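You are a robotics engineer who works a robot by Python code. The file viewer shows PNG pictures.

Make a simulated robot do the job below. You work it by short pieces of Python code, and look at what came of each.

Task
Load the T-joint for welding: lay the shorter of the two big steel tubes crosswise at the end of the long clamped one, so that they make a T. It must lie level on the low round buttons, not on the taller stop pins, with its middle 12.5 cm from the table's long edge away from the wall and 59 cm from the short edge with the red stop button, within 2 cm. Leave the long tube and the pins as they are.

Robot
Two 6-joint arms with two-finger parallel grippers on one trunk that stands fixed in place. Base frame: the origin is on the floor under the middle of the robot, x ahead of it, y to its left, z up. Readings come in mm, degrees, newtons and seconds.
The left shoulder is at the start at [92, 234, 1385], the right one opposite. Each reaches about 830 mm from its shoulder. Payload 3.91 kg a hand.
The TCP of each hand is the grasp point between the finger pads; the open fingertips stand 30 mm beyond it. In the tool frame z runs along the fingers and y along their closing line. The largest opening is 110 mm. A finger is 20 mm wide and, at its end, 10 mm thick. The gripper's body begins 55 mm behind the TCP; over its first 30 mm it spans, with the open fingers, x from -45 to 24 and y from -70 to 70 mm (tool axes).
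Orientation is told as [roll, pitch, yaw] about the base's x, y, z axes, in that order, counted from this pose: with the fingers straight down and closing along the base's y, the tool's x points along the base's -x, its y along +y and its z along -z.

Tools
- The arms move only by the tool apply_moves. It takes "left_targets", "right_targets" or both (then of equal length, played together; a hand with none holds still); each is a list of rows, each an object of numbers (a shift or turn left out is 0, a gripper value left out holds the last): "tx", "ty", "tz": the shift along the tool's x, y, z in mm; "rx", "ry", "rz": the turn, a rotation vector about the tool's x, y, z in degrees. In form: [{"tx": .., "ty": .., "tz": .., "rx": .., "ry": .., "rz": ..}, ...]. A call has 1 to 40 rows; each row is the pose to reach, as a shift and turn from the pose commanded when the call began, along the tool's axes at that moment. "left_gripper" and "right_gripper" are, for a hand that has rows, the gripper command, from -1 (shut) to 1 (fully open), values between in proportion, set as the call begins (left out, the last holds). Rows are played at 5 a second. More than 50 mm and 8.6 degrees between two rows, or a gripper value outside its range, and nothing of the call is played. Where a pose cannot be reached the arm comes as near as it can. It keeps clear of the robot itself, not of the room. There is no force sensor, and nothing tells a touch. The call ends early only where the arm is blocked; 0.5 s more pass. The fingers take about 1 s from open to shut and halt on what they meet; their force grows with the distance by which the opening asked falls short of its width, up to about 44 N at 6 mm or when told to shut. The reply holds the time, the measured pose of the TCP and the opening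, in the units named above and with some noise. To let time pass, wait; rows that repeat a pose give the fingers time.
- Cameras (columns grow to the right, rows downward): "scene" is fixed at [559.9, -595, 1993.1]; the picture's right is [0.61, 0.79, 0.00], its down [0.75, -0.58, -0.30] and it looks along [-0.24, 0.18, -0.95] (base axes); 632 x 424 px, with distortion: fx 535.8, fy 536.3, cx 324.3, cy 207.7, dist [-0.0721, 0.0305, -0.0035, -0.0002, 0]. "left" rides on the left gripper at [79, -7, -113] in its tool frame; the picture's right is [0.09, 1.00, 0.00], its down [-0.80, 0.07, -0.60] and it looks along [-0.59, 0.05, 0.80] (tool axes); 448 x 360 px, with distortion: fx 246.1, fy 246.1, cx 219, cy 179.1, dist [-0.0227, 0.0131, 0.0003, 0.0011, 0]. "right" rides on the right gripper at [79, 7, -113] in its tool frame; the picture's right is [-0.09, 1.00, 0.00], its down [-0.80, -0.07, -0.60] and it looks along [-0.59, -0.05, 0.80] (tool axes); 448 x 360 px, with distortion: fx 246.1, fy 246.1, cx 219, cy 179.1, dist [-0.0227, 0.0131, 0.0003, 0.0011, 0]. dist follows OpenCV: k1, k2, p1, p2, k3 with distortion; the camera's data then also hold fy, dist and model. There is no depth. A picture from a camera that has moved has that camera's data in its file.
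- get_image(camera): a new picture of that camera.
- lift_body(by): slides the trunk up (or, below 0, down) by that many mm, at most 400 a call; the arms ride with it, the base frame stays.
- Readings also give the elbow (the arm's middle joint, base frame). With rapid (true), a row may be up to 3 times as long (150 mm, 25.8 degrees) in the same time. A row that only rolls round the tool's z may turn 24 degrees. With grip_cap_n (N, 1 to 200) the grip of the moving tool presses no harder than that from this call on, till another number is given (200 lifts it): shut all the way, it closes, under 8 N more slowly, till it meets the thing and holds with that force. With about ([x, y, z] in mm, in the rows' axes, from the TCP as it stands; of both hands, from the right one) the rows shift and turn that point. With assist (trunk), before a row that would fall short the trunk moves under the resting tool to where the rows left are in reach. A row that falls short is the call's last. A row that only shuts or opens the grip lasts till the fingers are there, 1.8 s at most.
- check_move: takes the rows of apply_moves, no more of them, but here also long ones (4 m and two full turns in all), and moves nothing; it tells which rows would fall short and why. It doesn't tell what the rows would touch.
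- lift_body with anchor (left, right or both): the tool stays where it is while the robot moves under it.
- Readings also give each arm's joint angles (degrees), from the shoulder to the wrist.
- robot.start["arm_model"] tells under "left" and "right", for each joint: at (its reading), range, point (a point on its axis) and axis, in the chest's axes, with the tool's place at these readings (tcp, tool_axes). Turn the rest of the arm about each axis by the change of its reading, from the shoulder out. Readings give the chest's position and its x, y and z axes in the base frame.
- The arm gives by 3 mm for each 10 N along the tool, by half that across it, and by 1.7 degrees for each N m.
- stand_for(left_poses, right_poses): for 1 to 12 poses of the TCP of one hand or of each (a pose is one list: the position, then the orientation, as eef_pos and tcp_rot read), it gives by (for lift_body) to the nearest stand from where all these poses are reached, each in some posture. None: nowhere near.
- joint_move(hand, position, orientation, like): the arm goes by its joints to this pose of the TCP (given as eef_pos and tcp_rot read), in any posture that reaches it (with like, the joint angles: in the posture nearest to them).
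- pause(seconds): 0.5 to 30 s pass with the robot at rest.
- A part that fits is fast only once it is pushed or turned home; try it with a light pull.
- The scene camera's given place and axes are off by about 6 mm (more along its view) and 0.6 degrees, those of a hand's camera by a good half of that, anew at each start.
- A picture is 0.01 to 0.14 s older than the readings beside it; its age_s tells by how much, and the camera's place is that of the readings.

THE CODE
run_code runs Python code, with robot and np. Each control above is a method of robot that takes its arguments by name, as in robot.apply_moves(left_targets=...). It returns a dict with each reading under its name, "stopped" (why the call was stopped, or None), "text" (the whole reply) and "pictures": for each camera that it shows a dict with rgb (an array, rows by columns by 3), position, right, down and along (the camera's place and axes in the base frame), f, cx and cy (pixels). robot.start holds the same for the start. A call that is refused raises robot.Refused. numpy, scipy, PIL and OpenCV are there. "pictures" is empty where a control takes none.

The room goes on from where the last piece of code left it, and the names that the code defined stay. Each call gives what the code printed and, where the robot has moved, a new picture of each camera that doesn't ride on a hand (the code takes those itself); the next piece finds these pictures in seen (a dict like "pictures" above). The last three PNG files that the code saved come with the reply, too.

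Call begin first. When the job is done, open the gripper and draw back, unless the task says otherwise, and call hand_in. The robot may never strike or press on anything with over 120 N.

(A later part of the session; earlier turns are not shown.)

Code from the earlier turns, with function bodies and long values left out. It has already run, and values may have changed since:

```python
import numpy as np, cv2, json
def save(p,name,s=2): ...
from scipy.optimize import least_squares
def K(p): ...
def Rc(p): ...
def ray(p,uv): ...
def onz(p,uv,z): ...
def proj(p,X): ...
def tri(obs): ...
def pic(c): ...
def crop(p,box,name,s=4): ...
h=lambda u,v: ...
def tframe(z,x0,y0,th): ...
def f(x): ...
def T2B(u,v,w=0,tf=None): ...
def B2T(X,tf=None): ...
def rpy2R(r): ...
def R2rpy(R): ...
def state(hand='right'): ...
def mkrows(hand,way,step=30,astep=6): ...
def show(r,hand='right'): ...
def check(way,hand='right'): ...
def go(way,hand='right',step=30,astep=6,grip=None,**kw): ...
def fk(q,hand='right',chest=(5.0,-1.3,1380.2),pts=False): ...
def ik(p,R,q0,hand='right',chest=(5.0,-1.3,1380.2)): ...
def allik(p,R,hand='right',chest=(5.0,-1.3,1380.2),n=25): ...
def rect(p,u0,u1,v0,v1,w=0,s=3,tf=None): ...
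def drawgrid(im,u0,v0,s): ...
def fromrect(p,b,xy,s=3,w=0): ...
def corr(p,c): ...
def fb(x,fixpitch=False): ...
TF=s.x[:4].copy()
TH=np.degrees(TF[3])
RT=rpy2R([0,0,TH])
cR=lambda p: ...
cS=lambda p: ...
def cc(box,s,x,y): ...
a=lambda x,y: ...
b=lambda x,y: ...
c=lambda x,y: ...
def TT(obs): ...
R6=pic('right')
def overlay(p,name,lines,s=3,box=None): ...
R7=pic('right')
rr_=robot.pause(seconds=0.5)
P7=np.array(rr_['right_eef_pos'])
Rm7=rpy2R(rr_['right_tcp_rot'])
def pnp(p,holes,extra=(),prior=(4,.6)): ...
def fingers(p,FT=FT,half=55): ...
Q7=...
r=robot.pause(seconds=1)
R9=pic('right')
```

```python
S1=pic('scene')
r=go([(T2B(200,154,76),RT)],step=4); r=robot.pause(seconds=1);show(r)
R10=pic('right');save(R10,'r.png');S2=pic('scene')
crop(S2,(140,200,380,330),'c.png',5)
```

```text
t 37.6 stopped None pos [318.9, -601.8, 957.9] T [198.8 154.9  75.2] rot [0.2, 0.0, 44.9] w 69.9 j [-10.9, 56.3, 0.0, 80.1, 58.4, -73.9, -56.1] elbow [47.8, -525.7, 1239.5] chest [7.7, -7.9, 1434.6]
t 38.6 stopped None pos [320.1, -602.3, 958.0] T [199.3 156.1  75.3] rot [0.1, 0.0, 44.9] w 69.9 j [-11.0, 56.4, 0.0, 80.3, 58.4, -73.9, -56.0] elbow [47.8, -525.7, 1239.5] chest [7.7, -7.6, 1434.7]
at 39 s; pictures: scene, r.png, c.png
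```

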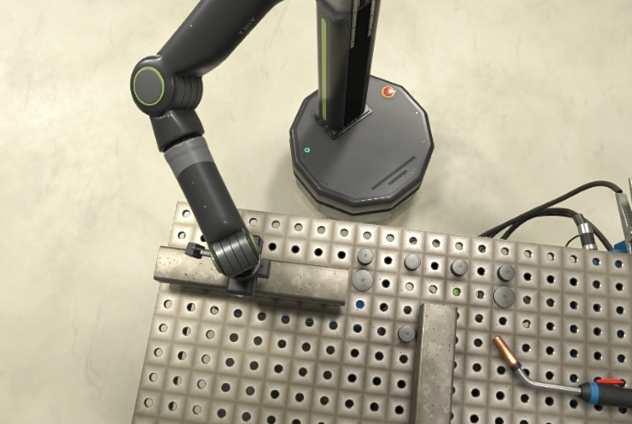

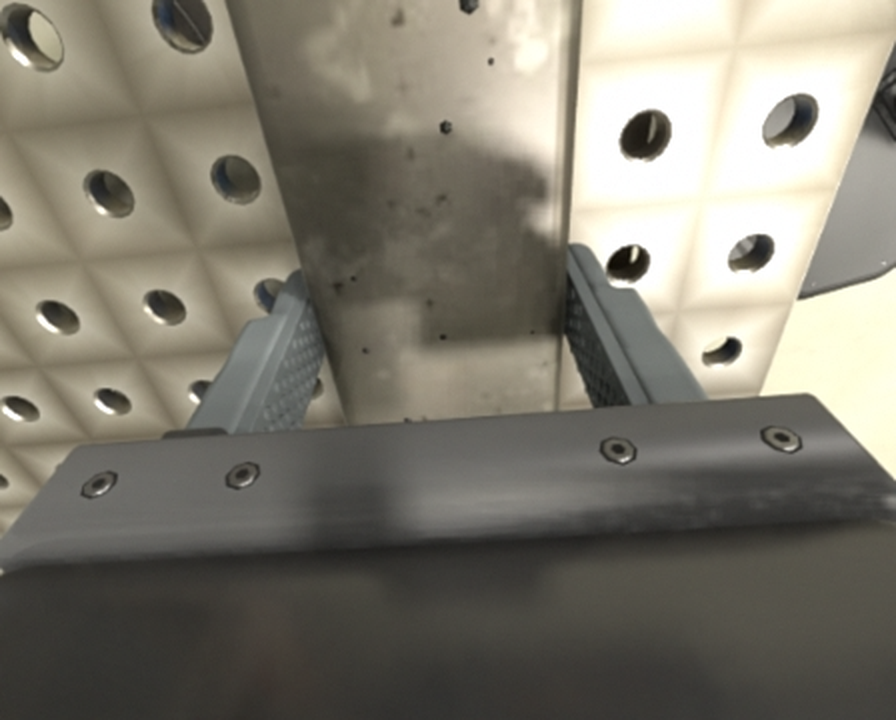

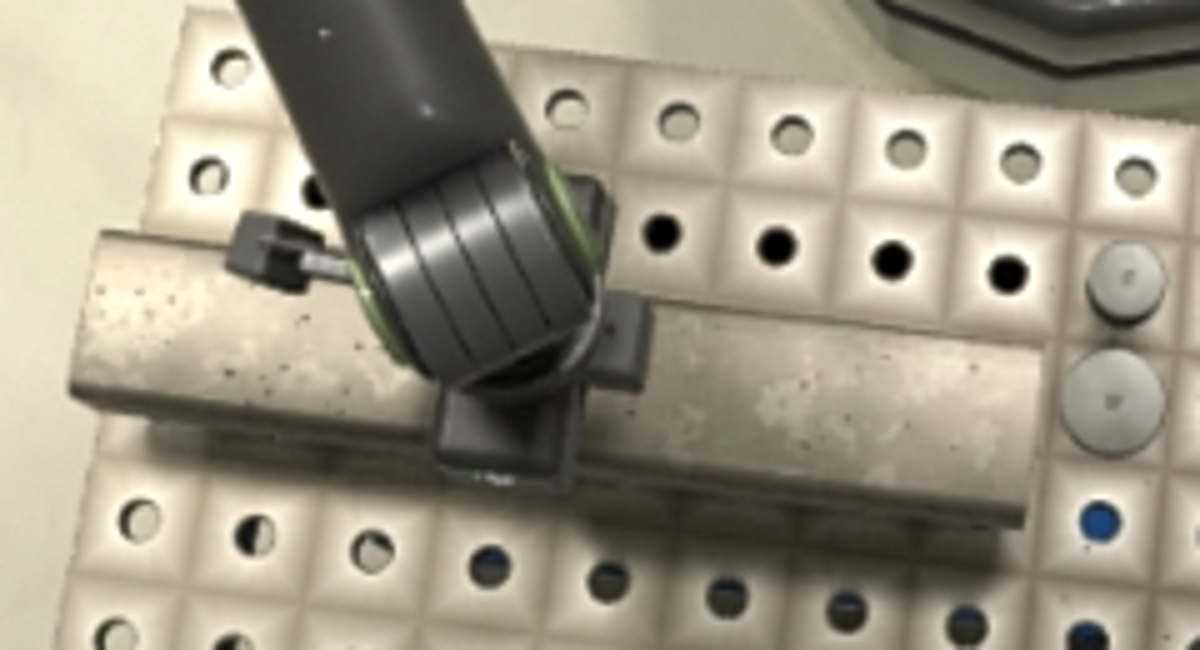

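```python
r=go([(T2B(200,154,125),RT),(T2B(230,132,125),RT),(T2B(531,132,125),RT)],step=14); r=robot.pause(seconds=1);show(r)
R11=pic('right');save(R11,'r.png');S3=pic('scene')
crop(S3,(310,220,550,350),'c.png',5)
```

```text
t 45.5 stopped None pos [539.5, -349.3, 1007.4] T [533.3 132.2 124.7] rot [0.2, -0.2, 44.9] w 69.9 j [23.6, 21.6, 0.0, 81.3, 22.0, -104.5, -42.1] elbow [243.8, -353.9, 1144.6] chest [11.5, -3.8, 1434.2]
t 46.5 stopped None pos [538.4, -350.3, 1008.1] T [531.9 132.1 125.4] rot [0.2, -0.2, 44.9] w 69.9 j [23.5, 21.6, 0.0, 81.5, 22.0, -104.5, -42.1] elbow [246.6, -352.5, 1146.3] chest [11.3, -4.2, 1434.1]
at 46 s; pictures: scene, r.png, c.png
```

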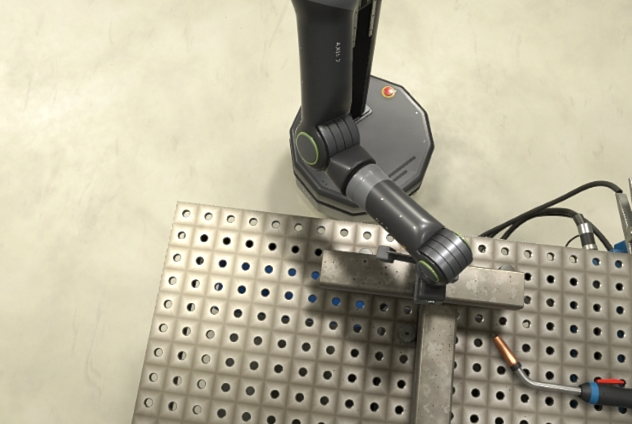

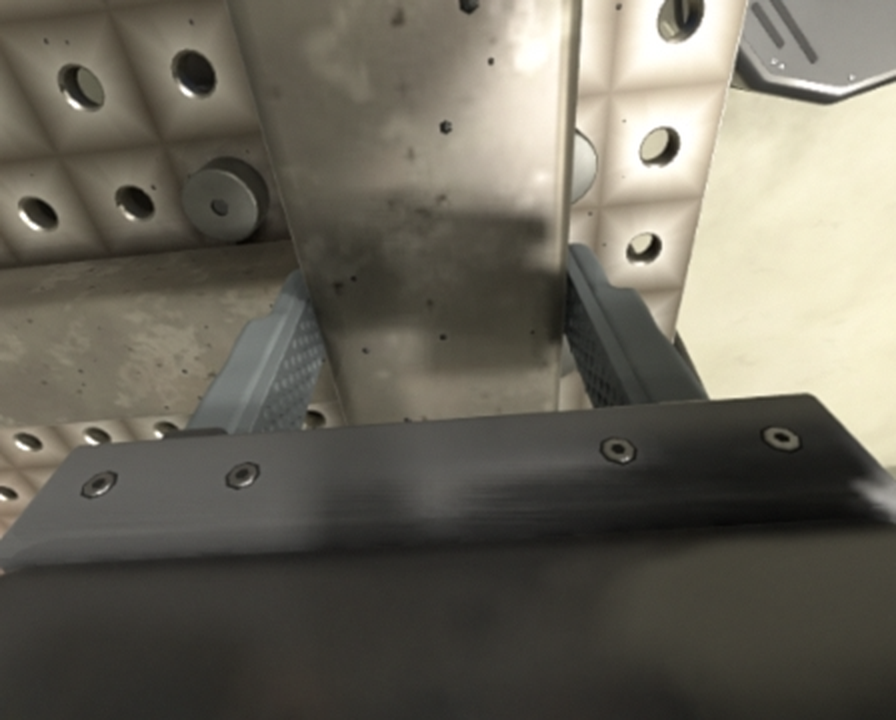

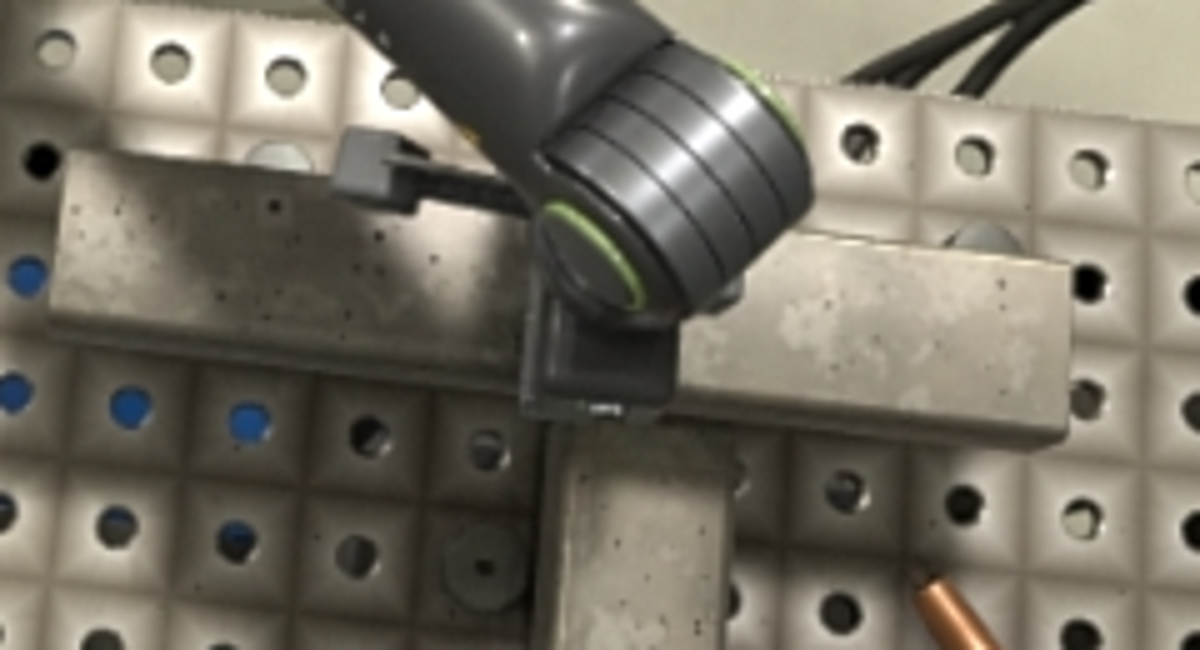

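```python
from scipy.ndimage import map_coordinates, gaussian_filter
def findhole(p,i,j,rng=7,rad=8.9):
    u0=25+50*i;v0=25+50*j;s=3;m=rng+14
    im=rect(p,u0-m,u0+m,v0-m,v0+m,0,s).astype(float).mean(2); im=gaussian_filter(np.log(im+25),1.2)
    gy,gx=np.gradient(im);an=np.linspace(0,2*np.pi,48,endpoint=False);ca,sa=np.cos(an),np.sin(an)
    def sc(du,dv):
        x=(m+du[...,None]+rad*ca)*s;y=(m+dv[...,None]+rad*sa)*s
        g=map_coordinates(gx,[y,x],order=1)*ca+map_coordinates(gy,[y,x],order=1)*sa
        return np.sqrt(np.abs(g)).mean(-1)
    d=np.arange(-rng,rng+.01,.25);DU,DV=np.meshgrid(d,d);S=sc(DU,DV);k=S.argmax()
    return proj(p,T2B(u0+DU.flat[k],v0+DV.flat[k]))[0],S.max()
def autopnp(p,ijs,extra=(),verbose=False):
    q=p
    for rng in (7,3):
        H={ij:findhole(q,*ij,rng=rng)[0] for ij in ijs}
        q=pnp(p,H,extra)
    if verbose:
        for ij,uv in H.items(): print(ij,uv*2,proj(q,T2B(25+50*ij[0],25+50*ij[1]))[0]-uv)
    return q
Q9=autopnp(cR(R9),[(2,4),(3,4),(3,5),(4,5),(4,6),(3,1),(3,0),(4,0),(5,6)],verbose=True)
print(B2T(Q9['position']))
Q11=autopnp(cR(R11),[(9,4),(9,5),(10,5),(10,6),(10,0),(11,0)],verbose=True)
print(B2T(Q11['position']))
def edges(p,rows=(10,40,70,100)):
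    g=p['rgb'].astype(float).mean(2)
    for y in rows:
        xl=int(113+(y)*0.29);print(y,'L',xl-6,g[y,xl-6:xl+8].astype(int),'R',280,g[y,280:296].astype(int))
edges(R9);edges(R11)
```

```text
pnp [ 0.3  1.2  0.4  0.4 -0.1  0. ] rms 0.31
pnp [ 0.3  1.1  0.4  0.4 -0.1  0. ] rms 0.28
(2, 4) [143.2  25.5] [-0.2 -0.5]
(3, 4) [209.1 201.7] [0.2 0.4]
(3, 5) [ 69.3 217.6] [0. 0.]
(4, 5) [135.3 338. ] [ 0.3 -0. ]
(4, 6) [ 20.9 348.7] [-0.4 -0.2]
(3, 1) [666.9 155.3] [-0.3  0.1]
(3, 0) [829.3 139.2] [0.  0.1]
(4, 0) [779.7 281.9] [-0.  0.]
(5, 6) [ 82.8 434.1] [0.6 0.3]
[127.6 143.5 163.2]
pnp [-0.   1.8  0.9  0.2  0.1  0.2] rms 0.2
pnp [-0.4  1.7  0.7  0.1  0.2  0.2] rms 0.2
(9, 4) [192.7  74.4] [ 0.1 -0.2]
(9, 5) [80.4 87.9] [-0.5  0.1]
(10, 5) [133.4 203.4] [0.3 0. ]
(10, 6) [ 36.5 214.3] [ 0.2 -0. ]
(10, 0) [658.  146.7] [-0. -0.]
(11, 0) [642.5 247.5] [-0.1  0.2]
[458.5 122.5 236.7]
10 L 109 [121 117 116 112 109 106  94  76  73  74  77  80  83  84] R 280 [220 210 203 193 176 149 128 118 110 101 139 208 227 222 219 214]
40 L 118 [112 109 107 107 105  99  82  71  71  72  77  79  82  84] R 280 [189 183 171 143 113  99  95  89 114 192 224 225 224 223 226 224]
70 L 127 [102  99  98  96  94  86  68  63  65  65  66  66  66  69] R 280 [201 180 138 106  94  89 111 195 243 243 241 240 239 237 237 240]
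100 L 136 [94 91 86 86 90 83 67 64 66 67 67 67 66 64] R 280 [138 110  95  91  92 153 235 238 234 231 229 224 227 231 236 239]
10 L 109 [97 93 91 89 85 85 79 68 69 70 71 77 78 81] R 280 [242 234 232 230 216 177 140 121 113 106 150 225 245 241 236 232]
40 L 118 [96 92 88 85 83 81 71 64 64 67 70 74 76 79] R 280 [206 208 205 175 131 107  99  95 115 183 205 205 204 204 206 208]
70 L 127 [61 61 62 60 67 71 64 64 67 69 72 74 77 79] R 280 [215 208 168 122 103  93 112 180 217 224 227 223 196 147 127 180]
100 L 136 [61 60 60 59 70 74 65 66 68 71 74 78 78 79] R 280 [173 133 102  94  96 112 120 110 114 142 154 154 152 150 148 151]
at 46 s; pictures: none, as the robot has not moved
```

```python
E9=onz(Q9,[(114.8,10),(123.9,40),(132.4,70),(141.4,100),(290.2,10),(288.4,40),(286.7,70),(285,100)],TF[0]+46);print(B2T(E9))
vc=B2T(E9)[:,1].mean();print(vc)
BOX=np.array([T2B(u,vc+v,w) for u in (7,392) for v in (-35,35) for w in (0,48)])
BOXC=(BOX-Q9['position'])@Rc(Q9).T
def tubenow(Q):
    X=B2T(BOXC@Rc(Q)+Q['position']);print(X[[0,2,4,6]].ravel());print('centre',X.mean(0),'yaw',np.degrees(np.arctan2(X[4:,1].mean()-X[:4,1].mean(),385)).round(2));return X
X=tubenow(Q11)
def boxlines(X,col=(255,0,0)): return [(X[a],X[b],col) for a,b in [(0,1),(2,3),(4,5),(6,7),(0,2),(1,3),(4,6),(5,7),(0,4),(1,5),(2,6),(3,7)]]
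overlay(cS(S3),'c.png',boxlines(X),s=6,box=(310,235,540,325))
overlay(cS(S1),'b.png',boxlines(B2T(BOX)),s=6,box=(140,230,370,320))
```

```text
[[126.8 184.6  46. ]
 [137.3 184.4  46. ]
 [149.3 184.4  46. ]
 [162.9 184.2  46. ]
 [133.8 115.6  46. ]
 [144.3 115.6  46. ]
 [156.2 115.6  46. ]
 [169.9 115.6  46. ]]
150.00364461929462
[339.1  92.4  72.9 339.  162.4  72.2 724.1  92.8  75.6 724.  162.8  74.9]
centre [531.4 127.8  97.9] yaw 0.06
at 46 s; pictures: c.png, b.png
```

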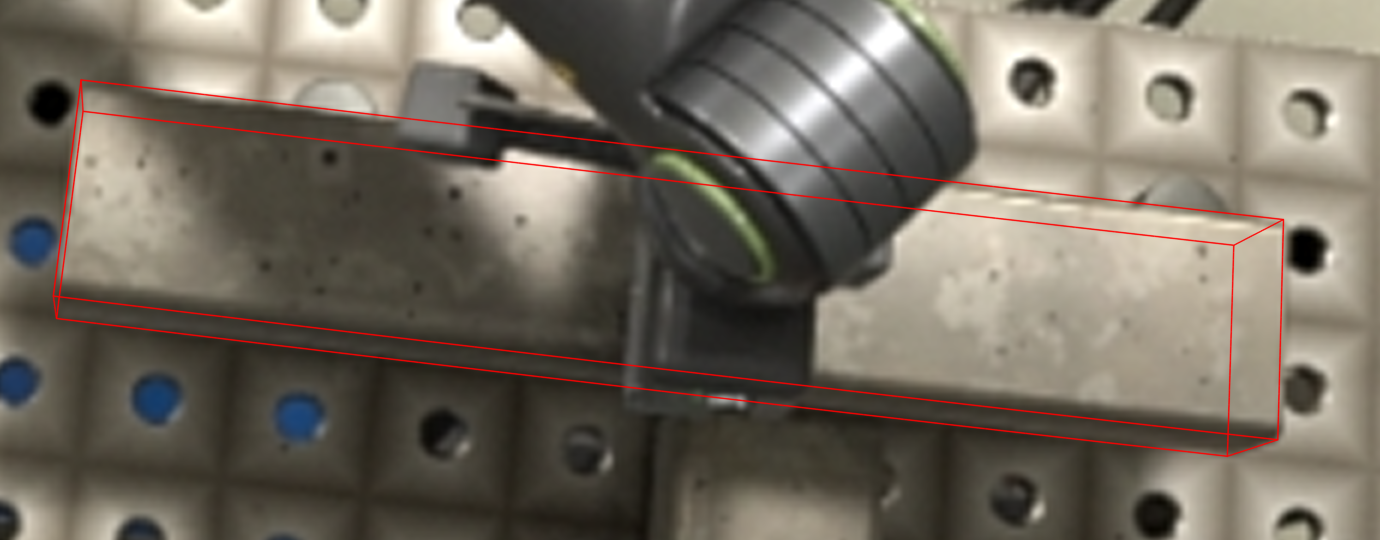

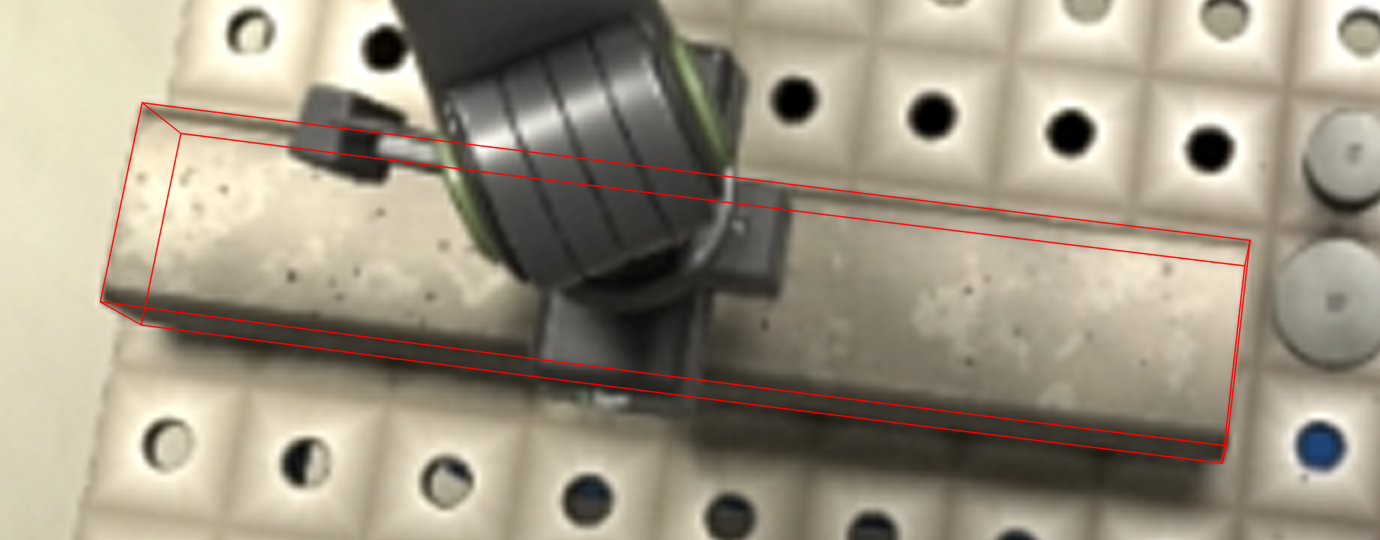

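```python
r=go([(T2B(531,132.5,106),RT)],step=5); r=robot.pause(seconds=1);show(r)
R12=pic('right');save(R12,'r.png')
Q12=autopnp(cR(R12),[(9,4),(9,5),(10,5),(10,6),(10,0),(11,0),(9,0)],verbose=True)
X=tubenow(Q12)
```

```text
t 47.7 stopped None pos [537.9, -350.1, 986.9] T [531.6 131.7 104.2] rot [0.2, -0.2, 44.9] w 69.9 j [23.1, 20.8, 0.0, 78.5, 20.9, -101.3, -43.2] elbow [243.1, -350.3, 1142.9] chest [11.4, -4.1, 1434.2]
t 48.7 stopped None pos [537.9, -350.4, 987.2] T [531.4 131.9 104.5] rot [0.2, -0.2, 44.9] w 69.9 j [23.1, 20.8, 0.0, 78.5, 20.9, -101.3, -43.2] elbow [243.1, -350.3, 1142.9] chest [11.3, -4.1, 1434.1]
pnp [-1.2  1.2  0.3  0.1  0.2  0.2] rms 0.29
pnp [-1.1  0.9  0.3  0.1  0.1  0.2] rms 0.29
(9, 4) [174.6  80.8] [0.3 0. ]
(9, 5) [54.1 95.6] [-0.6  0.1]
(10, 5) [113.9 218.3] [ 0.6 -0. ]
(10, 6) [ 11.6 230. ] [-0.1 -0.2]
(10, 0) [676.4 157.9] [0.  0.3]
(11, 0) [657.2 264.2] [-0.   0.2]
(9, 0) [702.4  18.4] [-0.2 -0.4]
[338.7  93.2  53.  338.6 163.2  52.4 723.6  93.4  56.9 723.6 163.4  56.2]
centre [530.9 128.5  78.6] yaw 0.03
at 49 s; pictures: scene, r.png
```

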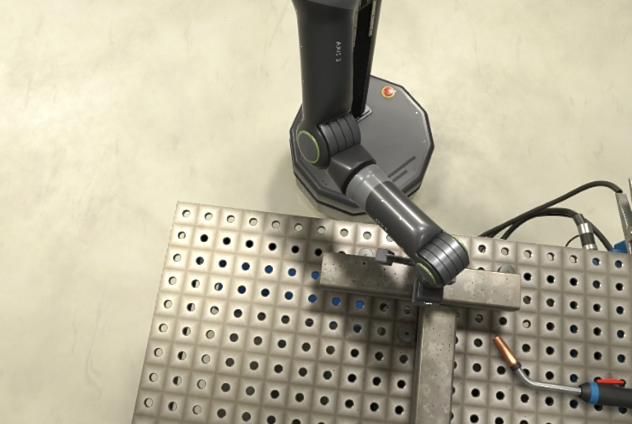

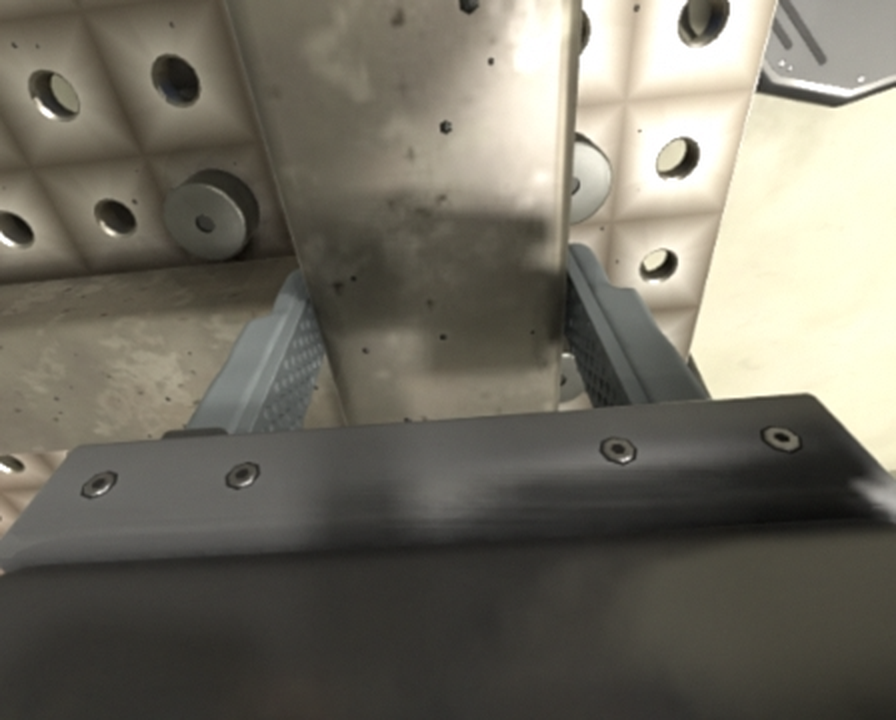

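```python
RT2=rpy2R([-0.2,0.4,TH])
r=go([(T2B(531,132.3,80),RT2)],step=3); r=robot.pause(seconds=1);show(r)
R13=pic('right');save(R13,'r.png')
Q13=autopnp(cR(R13),[(9,4),(9,5),(10,5),(10,0),(11,0),(9,0)],verbose=True)
X=tubenow(Q13)
S4=pic('scene');overlay(cS(S4),'c.png',boxlines(X),s=6,box=(310,235,540,325))
```

```text
t 50.8 stopped None pos [537.2, -349.6, 963.1] T [531.5 130.8  80.4] rot [0.2, 0.2, 44.9] w 69.9 j [22.8, 19.4, 0.0, 74.3, 19.1, -97.2, -44.4] elbow [240.0, -340.9, 1141.0] chest [11.2, -4.1, 1434.1]
t 51.8 stopped None pos [537.5, -350.1, 963.4] T [531.4 131.4  80.7] rot [0.2, 0.2, 44.9] w 69.9 j [22.9, 19.5, 0.0, 74.3, 19.1, -97.2, -44.5] elbow [242.3, -344.5, 1140.7] chest [11.3, -4.1, 1434.1]
pnp [ 7.4  4.   0.4  0.9 -1.5 -0.4] rms 1.88
pnp [ 5.7  3.  -0.4  0.5 -1.1 -0.3] rms 1.74
(9, 4) [144.2  89.9] [1.7 1.4]
(9, 5) [ 24.5 112.8] [-3.8 -1.7]
(10, 5) [ 82.1 239.9] [ 3.3 -0. ]
(10, 0) [702.7 175.7] [0.  0.4]
(11, 0) [678.1 290.4] [0.8 0.8]
(9, 0) [737.1  20.2] [-1.3 -0.6]
[339.4  90.2  30.8 338.8 160.2  31.9 724.3  93.2  27.7 723.8 163.2  28.7]
centre [531.8 126.3  53.8] yaw 0.44
at 52 s; pictures: scene, r.png, c.png
```

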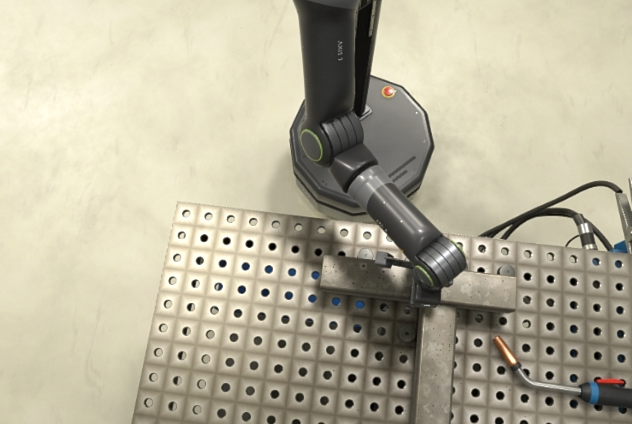

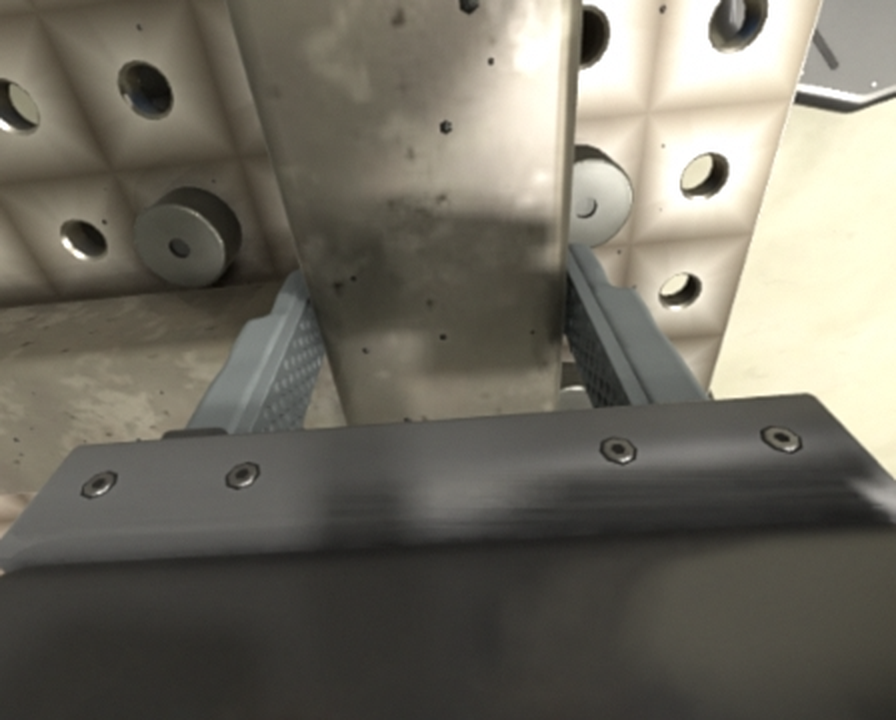

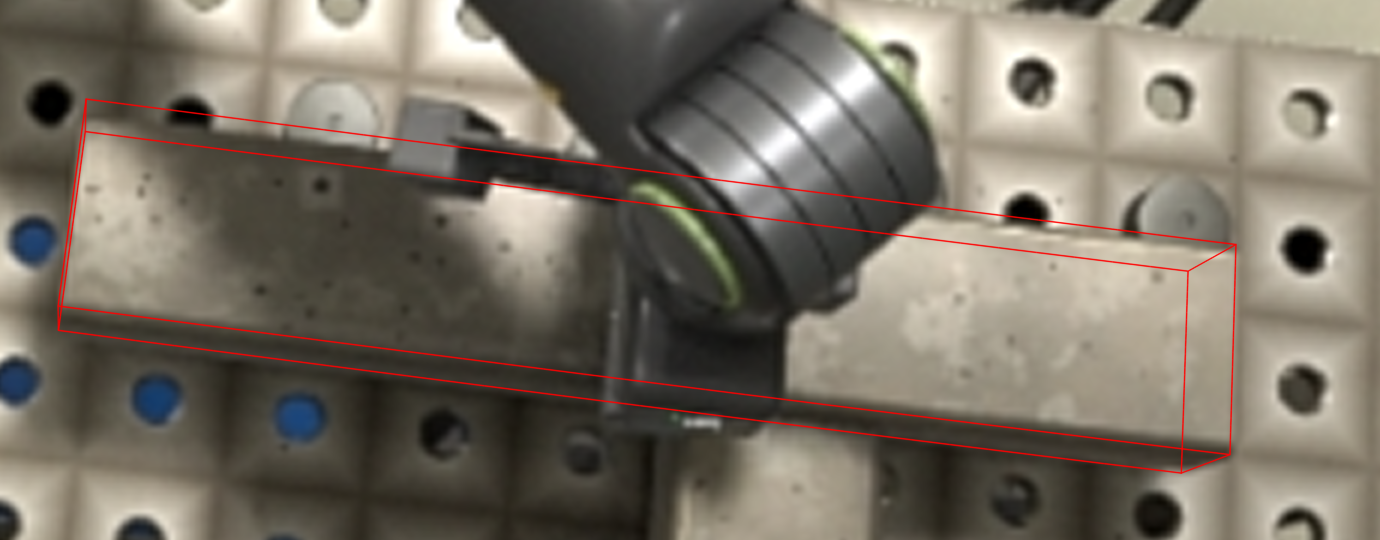

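```python
Q13=autopnp(cR(R13),[(9,4),(10,5),(10,0),(11,0),(9,0)],verbose=True)
X=tubenow(Q13)
overlay(cS(S4),'c.png',boxlines(X),s=6,box=(310,235,540,325))
print(B2T(onz(Q13,[h(179,247),h(586,206),h(134,240),h(226,240),h(633,198)],TF[0]+20)))
```

```text
pnp [0.9 1.7 0.6 0.3 0.  0. ] rms 0.22
pnp [0.8 1.9 0.6 0.3 0.1 0.1] rms 0.18
(9, 4) [144.5  90.2] [-0.2  0. ]
(10, 5) [ 82.3 240.1] [ 0.1 -0. ]
(10, 0) [702.7 176.1] [0.3 0.3]
(11, 0) [679.4 291.9] [-0.2 -0.3]
(9, 0) [736.7  19.9] [-0.  0.]
[339.3  92.8  29.3 339.3 162.8  29.  724.3  92.9  28.4 724.3 162.9  28.1]
centre [531.9 128.   52.7] yaw 0.01
[[524.5 224.6  20. ]
 [524.5  74.8  20. ]
 [520.1 240.1  20. ]
 [523.7 206.2  20. ]
 [523.2  58.5  20. ]]
at 52 s; pictures: c.png
```

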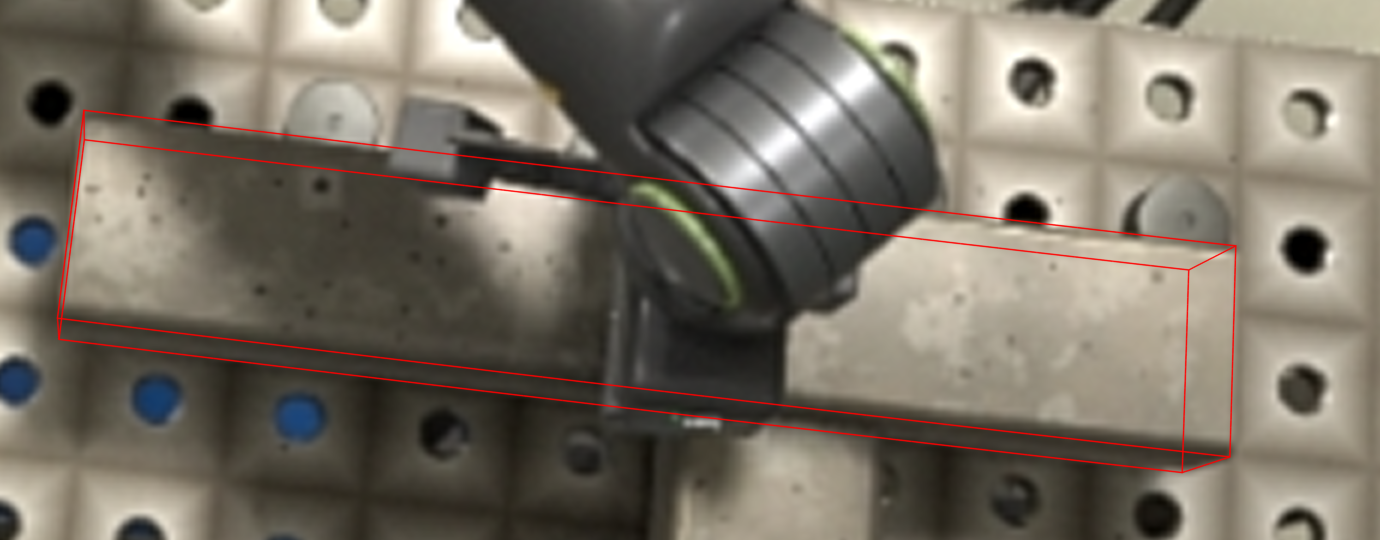

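```python
r=go([(T2B(531,133,64),RT2)],step=2); r=robot.pause(seconds=1);show(r)
R14=pic('right');save(R14,'r.png')
Q14=autopnp(cR(R14),[(9,4),(10,5),(10,0),(11,0),(9,0)],verbose=True)
X=tubenow(Q14)
```

```text
t 53.9 stopped None pos [538.0, -351.4, 945.0] T [530.8 132.6  62.3] rot [0.2, 0.2, 44.9] w 69.9 j [22.7, 19.0, 0.0, 71.3, 18.5, -94.1, -45.3] elbow [240.2, -341.5, 1138.0] chest [11.3, -4.2, 1434.1]
t 54.9 stopped None pos [538.2, -349.9, 946.4] T [532.  131.7  63.7] rot [0.2, 0.2, 44.9] w 69.9 j [22.7, 18.9, 0.0, 71.3, 18.5, -94.2, -45.3] elbow [240.2, -341.5, 1138.0] chest [11.3, -4.0, 1434.1]
pnp [-0.1 -0.   0.6  0.3  0.2  0.1] rms 0.28
pnp [0.1 0.1 0.6 0.3 0.1 0.1] rms 0.22
(9, 4) [121.8  99.9] [-0.  0.]
(10, 5) [ 59.5 258.8] [ 0.1 -0. ]
(10, 0) [724.3 190.6] [0.2 0.5]
(11, 0) [696.2 312.1] [-0.2 -0.3]
(9, 0) [765.6  24.4] [-0.  -0.2]
[338.7  93.4  12.8 338.7 163.4  12.4 723.7  93.5  11.8 723.7 163.5  11.4]
centre [531.3 128.6  36.1] yaw 0.01
at 55 s; pictures: scene, r.png
```

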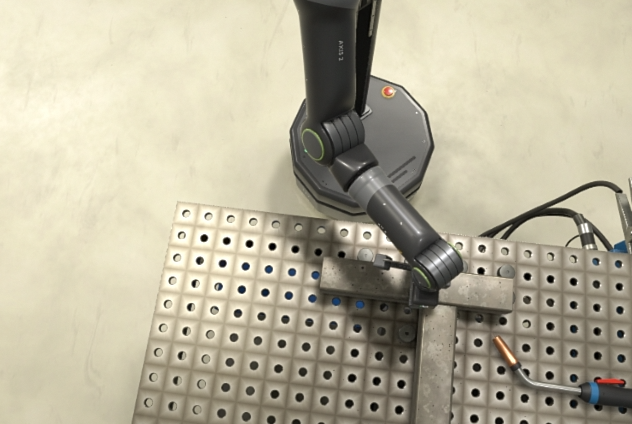

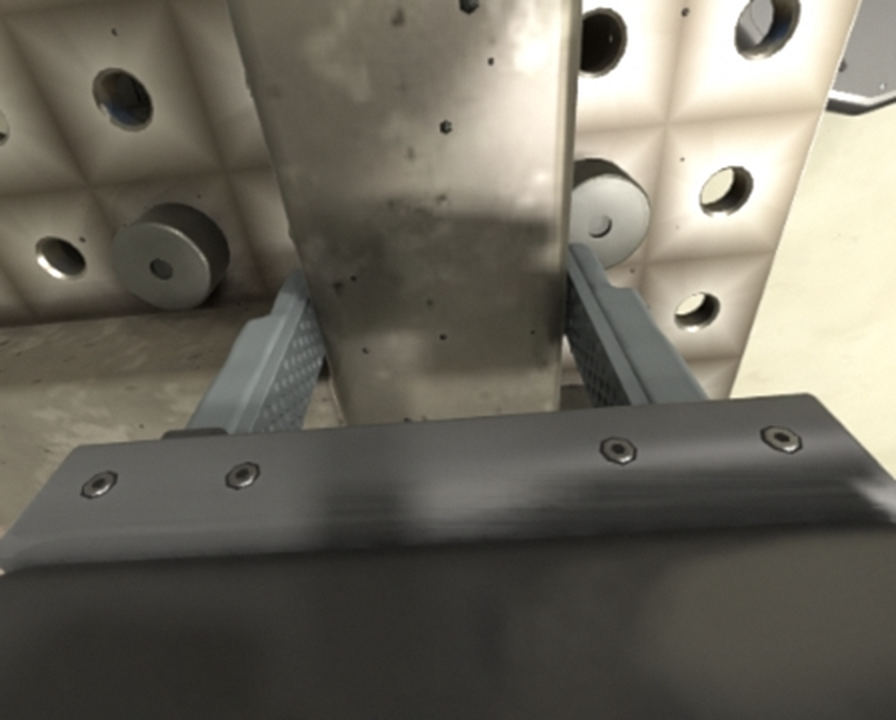

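```python
for w in (58,55.5):
    r=go([(T2B(531,133,w),RT2)],step=1.5); r=robot.pause(seconds=1);show(r)
    R15=pic('right')
    Q15=autopnp(cR(R15),[(9,4),(10,5),(10,0),(11,0),(9,0)])
    X=tubenow(Q15)
save(R15,'r.png')
```

```text
t 56.0 stopped None pos [539.1, -351.0, 941.7] T [531.9 133.1  59. ] rot [0.2, 0.1, 44.9] w 69.9 j [22.9, 18.7, 0.0, 70.0, 18.3, -93.0, -45.6] elbow [242.4, -339.5, 1137.4] chest [11.2, -4.0, 1434.2]
t 57.0 stopped None pos [539.1, -351.2, 941.8] T [531.7 133.3  59.1] rot [0.2, 0.2, 44.9] w 69.9 j [22.9, 18.7, 0.0, 70.0, 18.3, -93.0, -45.6] elbow [239.9, -341.1, 1140.2] chest [11.3, -4.1, 1434.1]
pnp [-0.5  1.7  0.4  0.4  0.   0. ] rms 0.2
pnp [-0.9  1.6  0.3  0.4  0.1  0.1] rms 0.3
[338.9  94.2   7.1 339.  164.2   6.7 723.9  94.1   6.3 724.  164.1   5.9]
centre [531.5 129.3  30.5] yaw -0.02
t 57.8 stopped None pos [538.8, -350.9, 941.3] T [531.7 132.9  58.6] rot [-0.1, 0.0, 44.9] w 69.9 j [22.9, 18.7, 0.0, 69.7, 18.2, -92.6, -45.7] elbow [239.9, -341.1, 1140.2] chest [9.5, -2.8, 1434.6]
t 58.8 stopped None pos [538.9, -350.9, 941.3] T [531.8 132.9  58.6] rot [-0.1, 0.1, 44.9] w 69.9 j [22.9, 18.7, 0.0, 69.6, 18.2, -92.6, -45.7] elbow [239.9, -341.1, 1140.2] chest [9.3, -2.7, 1434.5]
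pnp [-0.9  1.4  0.1  0.2  0.2  0.1] rms 0.22
pnp [-1.1  1.5  0.1  0.2  0.2  0.1] rms 0.29
[339.1  94.2   6.1 339.2 164.2   5.7 724.1  93.8   6.3 724.2 163.8   6. ]
centre [531.6 129.1  30. ] yaw -0.06
at 59 s; pictures: scene, r.png
```

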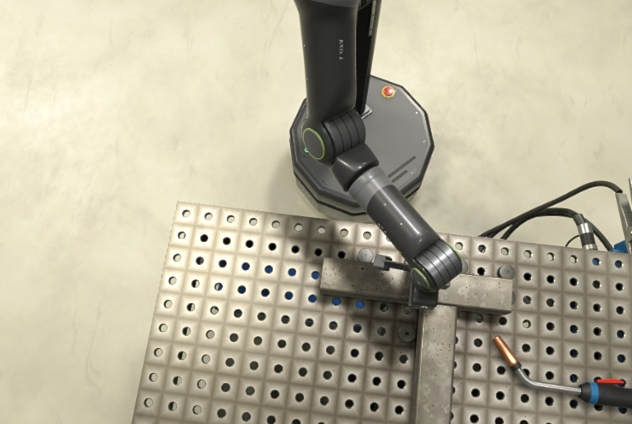

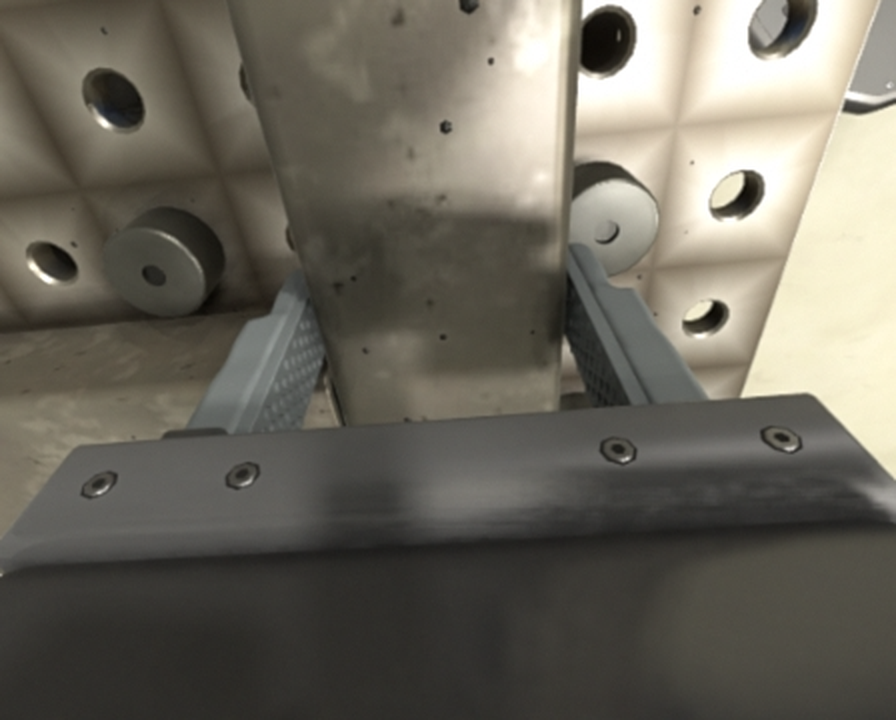

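```python
r=go([(T2B(531,133,57),RT2)],grip=0.75); r=robot.pause(seconds=1);show(r)
r=go([(T2B(531,133,61),RT),(T2B(468,133,61),RT)],step=8); r=robot.pause(seconds=1);show(r)
R16=pic('right');save(R16,'r.png');S5=pic('scene')
Xs=B2T(BOX)+np.array([531.6-199.5,129.1-vc,6])
overlay(cS(S5),'c.png',boxlines(Xs),s=6,box=(310,235,540,325))
```

```text
t 60.6 stopped None pos [538.4, -351.9, 939.8] T [530.7 133.3  57.1] rot [0.0, 0.7, 44.9] w 95.6 j [23.3, 18.7, 0.0, 68.5, 17.9, -92.4, -46.0] elbow [243.8, -339.1, 1142.0] chest [6.8, -0.4, 1434.9]
t 61.6 stopped None pos [538.7, -351.9, 939.9] T [530.9 133.5  57.2] rot [0.0, 0.7, 44.9] w 95.6 j [23.4, 18.7, 0.0, 68.5, 17.9, -92.4, -46.0] elbow [242.4, -338.0, 1143.6] chest [6.9, -0.3, 1434.9]
t 64.0 stopped None pos [492.9, -396.1, 944.4] T [467.3 132.4  61.7] rot [0.1, 0.0, 44.9] w 95.6 j [15.9, 25.2, 0.0, 76.8, 24.7, -93.3, -46.5] elbow [195.4, -378.3, 1137.8] chest [6.5, -0.7, 1434.9]
t 65.0 stopped None pos [493.0, -395.7, 944.4] T [467.6 132.2  61.7] rot [0.1, 0.0, 44.9] w 95.6 j [16.0, 25.1, 0.0, 76.8, 24.7, -93.4, -46.5] elbow [197.3, -379.5, 1136.5] chest [6.5, -0.6, 1434.9]
at 65 s; pictures: scene, r.png, c.png
```

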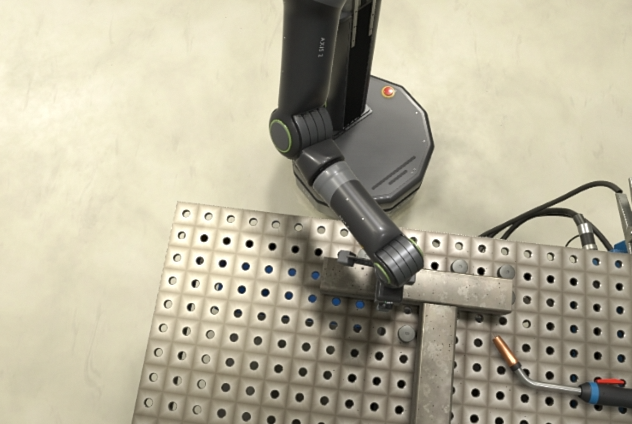

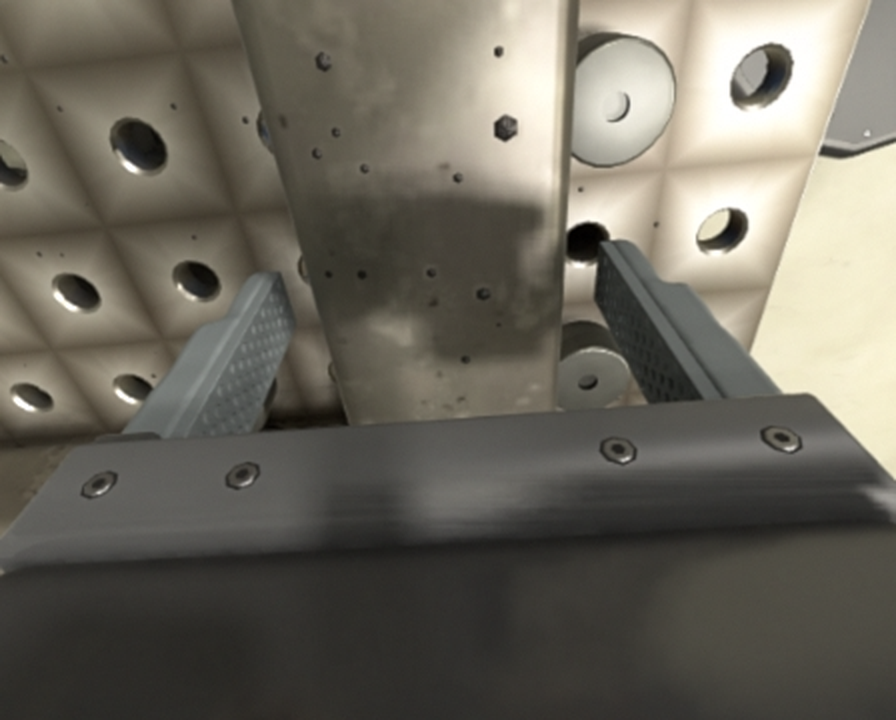

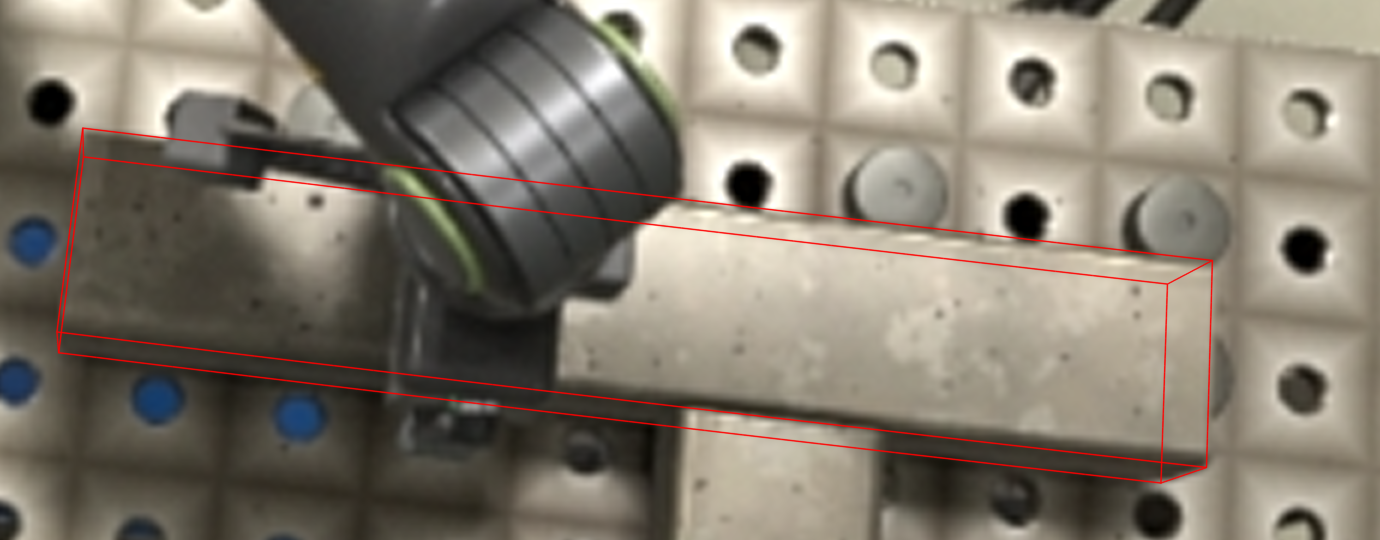

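```python
r=go([(T2B(468,133,61),RT)],grip=-1); r=robot.pause(seconds=0.7);show(r)
R17=pic('right');Q17=autopnp(cR(R17),[(8,4),(9,4),(9,5),(8,0),(9,0),(10,6)]);print(B2T(Q17['position']))
r=go([(T2B(470,133,62),RT),(T2B(496,132.5,62),RT)],step=2.5); r=robot.pause(seconds=0.7);show(r)
R18=pic('right');save(R18,'r.png');S6=pic('scene')
Xs=B2T(BOX)+np.array([531.6+28-199.5,129.1-vc,6])
overlay(cS(S6),'c.png',boxlines(Xs),s=6,box=(320,235,550,325))
```

```text
t 66.2 stopped None pos [493.3, -395.6, 942.6] T [467.9 132.3  59.9] rot [0.2, 0.0, 44.9] w 69.8 j [16.1, 25.1, 0.0, 76.7, 24.7, -93.5, -46.6] elbow [201.6, -380.0, 1135.9] chest [7.1, -2.2, 1434.0]
t 66.9 stopped None pos [493.4, -395.6, 942.6] T [468.  132.4  59.9] rot [0.2, 0.0, 44.9] w 69.8 j [16.1, 25.1, 0.0, 76.7, 24.7, -93.5, -46.6] elbow [201.6, -380.0, 1135.9] chest [7.0, -2.2, 1434.0]
pnp [-0.1  0.5 -0.5 -0.   0.2  0.1] rms 0.12
pnp [-0.1  0.7 -0.4  0.   0.2  0.1] rms 0.05
[395.3 123.5 172.4]
t 69.6 stopped None pos [509.2, -379.0, 943.1] T [490.9 131.8  60.4] rot [0.2, 0.2, 44.8] w 69.8 j [18.9, 22.6, 0.0, 74.1, 22.1, -93.7, -46.2] elbow [215.8, -363.7, 1136.4] chest [5.5, -2.1, 1434.2]
t 70.3 stopped None pos [510.2, -378.9, 942.9] T [491.7 132.4  60.2] rot [0.2, 0.2, 44.8] w 69.8 j [18.9, 22.6, 0.0, 74.0, 22.1, -93.7, -46.2] elbow [215.8, -363.7, 1136.4] chest [5.8, -1.9, 1434.2]
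at 70 s; pictures: scene, r.png, c.png
```

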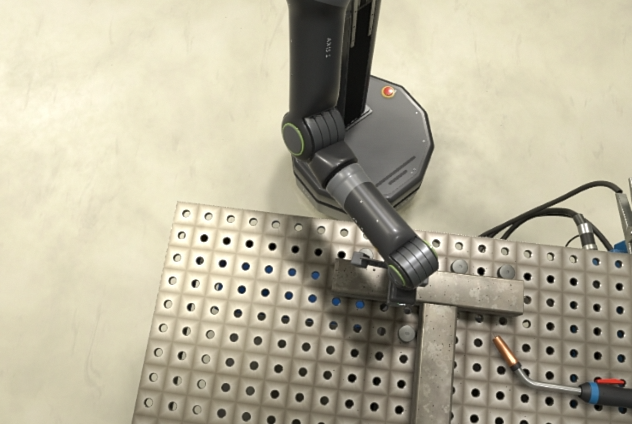

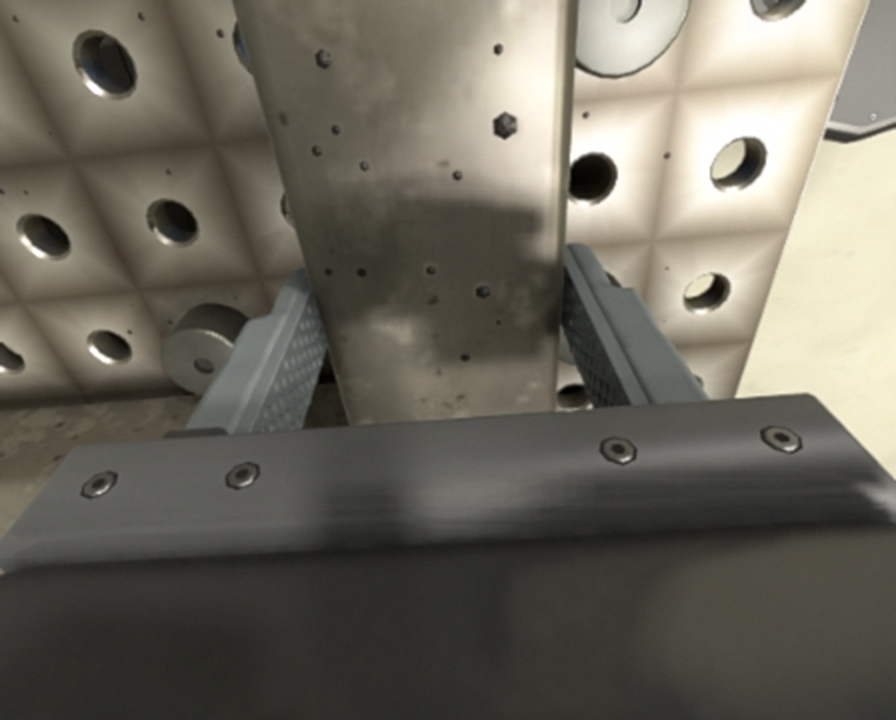

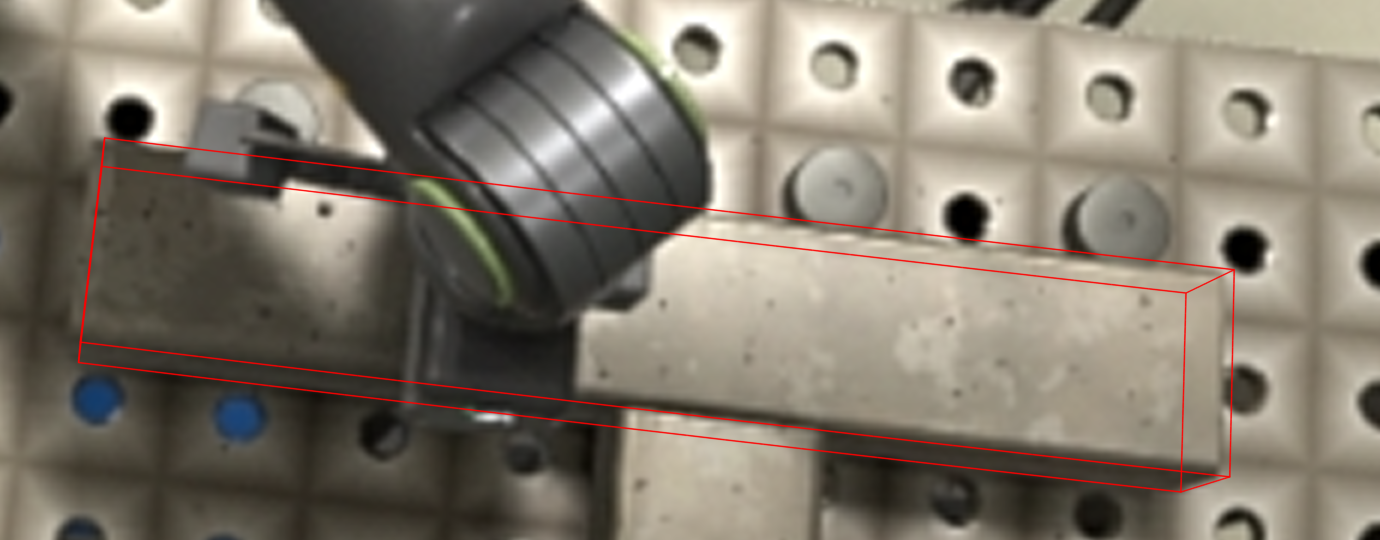

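```python
r=go([(T2B(529,132,62),RT)],step=2.5); r=robot.pause(seconds=0.7);show(r)
u=B2T(r['right_eef_pos'])[0]
r=go([(T2B(u,132,61),RT)],step=2.5); r=robot.pause(seconds=0.7);show(r)
R19=pic('right');save(R19,'r.png');S7=pic('scene')
Q19=autopnp(cR(R19),[(9,4),(10,5),(10,0),(11,0),(9,0)]);print(B2T(Q19['position']),B2T(Q19['position'])-B2T(Q17['position']))
Xs=B2T(BOX)+np.array([531.6+u-468-199.5,129.1-vc,6])
overlay(cS(S7),'c.png',boxlines(Xs),s=6,box=(330,235,560,325))
```

```text
t 73.4 stopped None pos [534.4, -355.6, 943.8] T [525.3 133.1  61.1] rot [0.2, 0.3, 44.8] w 69.8 j [22.7, 19.3, 0.0, 70.1, 18.8, -93.3, -45.7] elbow [238.9, -344.8, 1138.3] chest [5.2, -2.8, 1434.8]
t 74.1 stopped None pos [534.5, -355.5, 943.9] T [525.4 133.1  61.2] rot [0.1, 0.3, 44.8] w 69.8 j [22.7, 19.3, 0.0, 70.1, 18.7, -93.3, -45.7] elbow [238.9, -344.8, 1138.3] chest [5.2, -2.8, 1434.8]
t 74.7 stopped None pos [534.5, -355.4, 943.8] T [525.5 133.   61.1] rot [0.2, 0.3, 44.8] w 69.8 j [22.6, 19.4, 0.0, 70.3, 18.9, -93.3, -45.7] elbow [241.1, -343.3, 1137.0] chest [7.5, 0.1, 1434.3]
t 75.4 stopped None pos [534.5, -355.4, 943.8] T [525.5 133.   61.1] rot [0.1, 0.3, 44.8] w 69.8 j [22.5, 19.4, 0.0, 70.4, 18.9, -93.3, -45.7] elbow [239.2, -341.6, 1139.9] chest [7.7, 0.3, 1434.3]
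pnp [-0.5  1.3  1.5  0.3  0.   0.1] rms 0.18
pnp [-0.   1.3  1.5  0.3 -0.1  0.1] rms 0.22
[453.8 121.6 172.8] [58.4 -1.9  0.3]
at 75 s; pictures: scene, r.png, c.png
```

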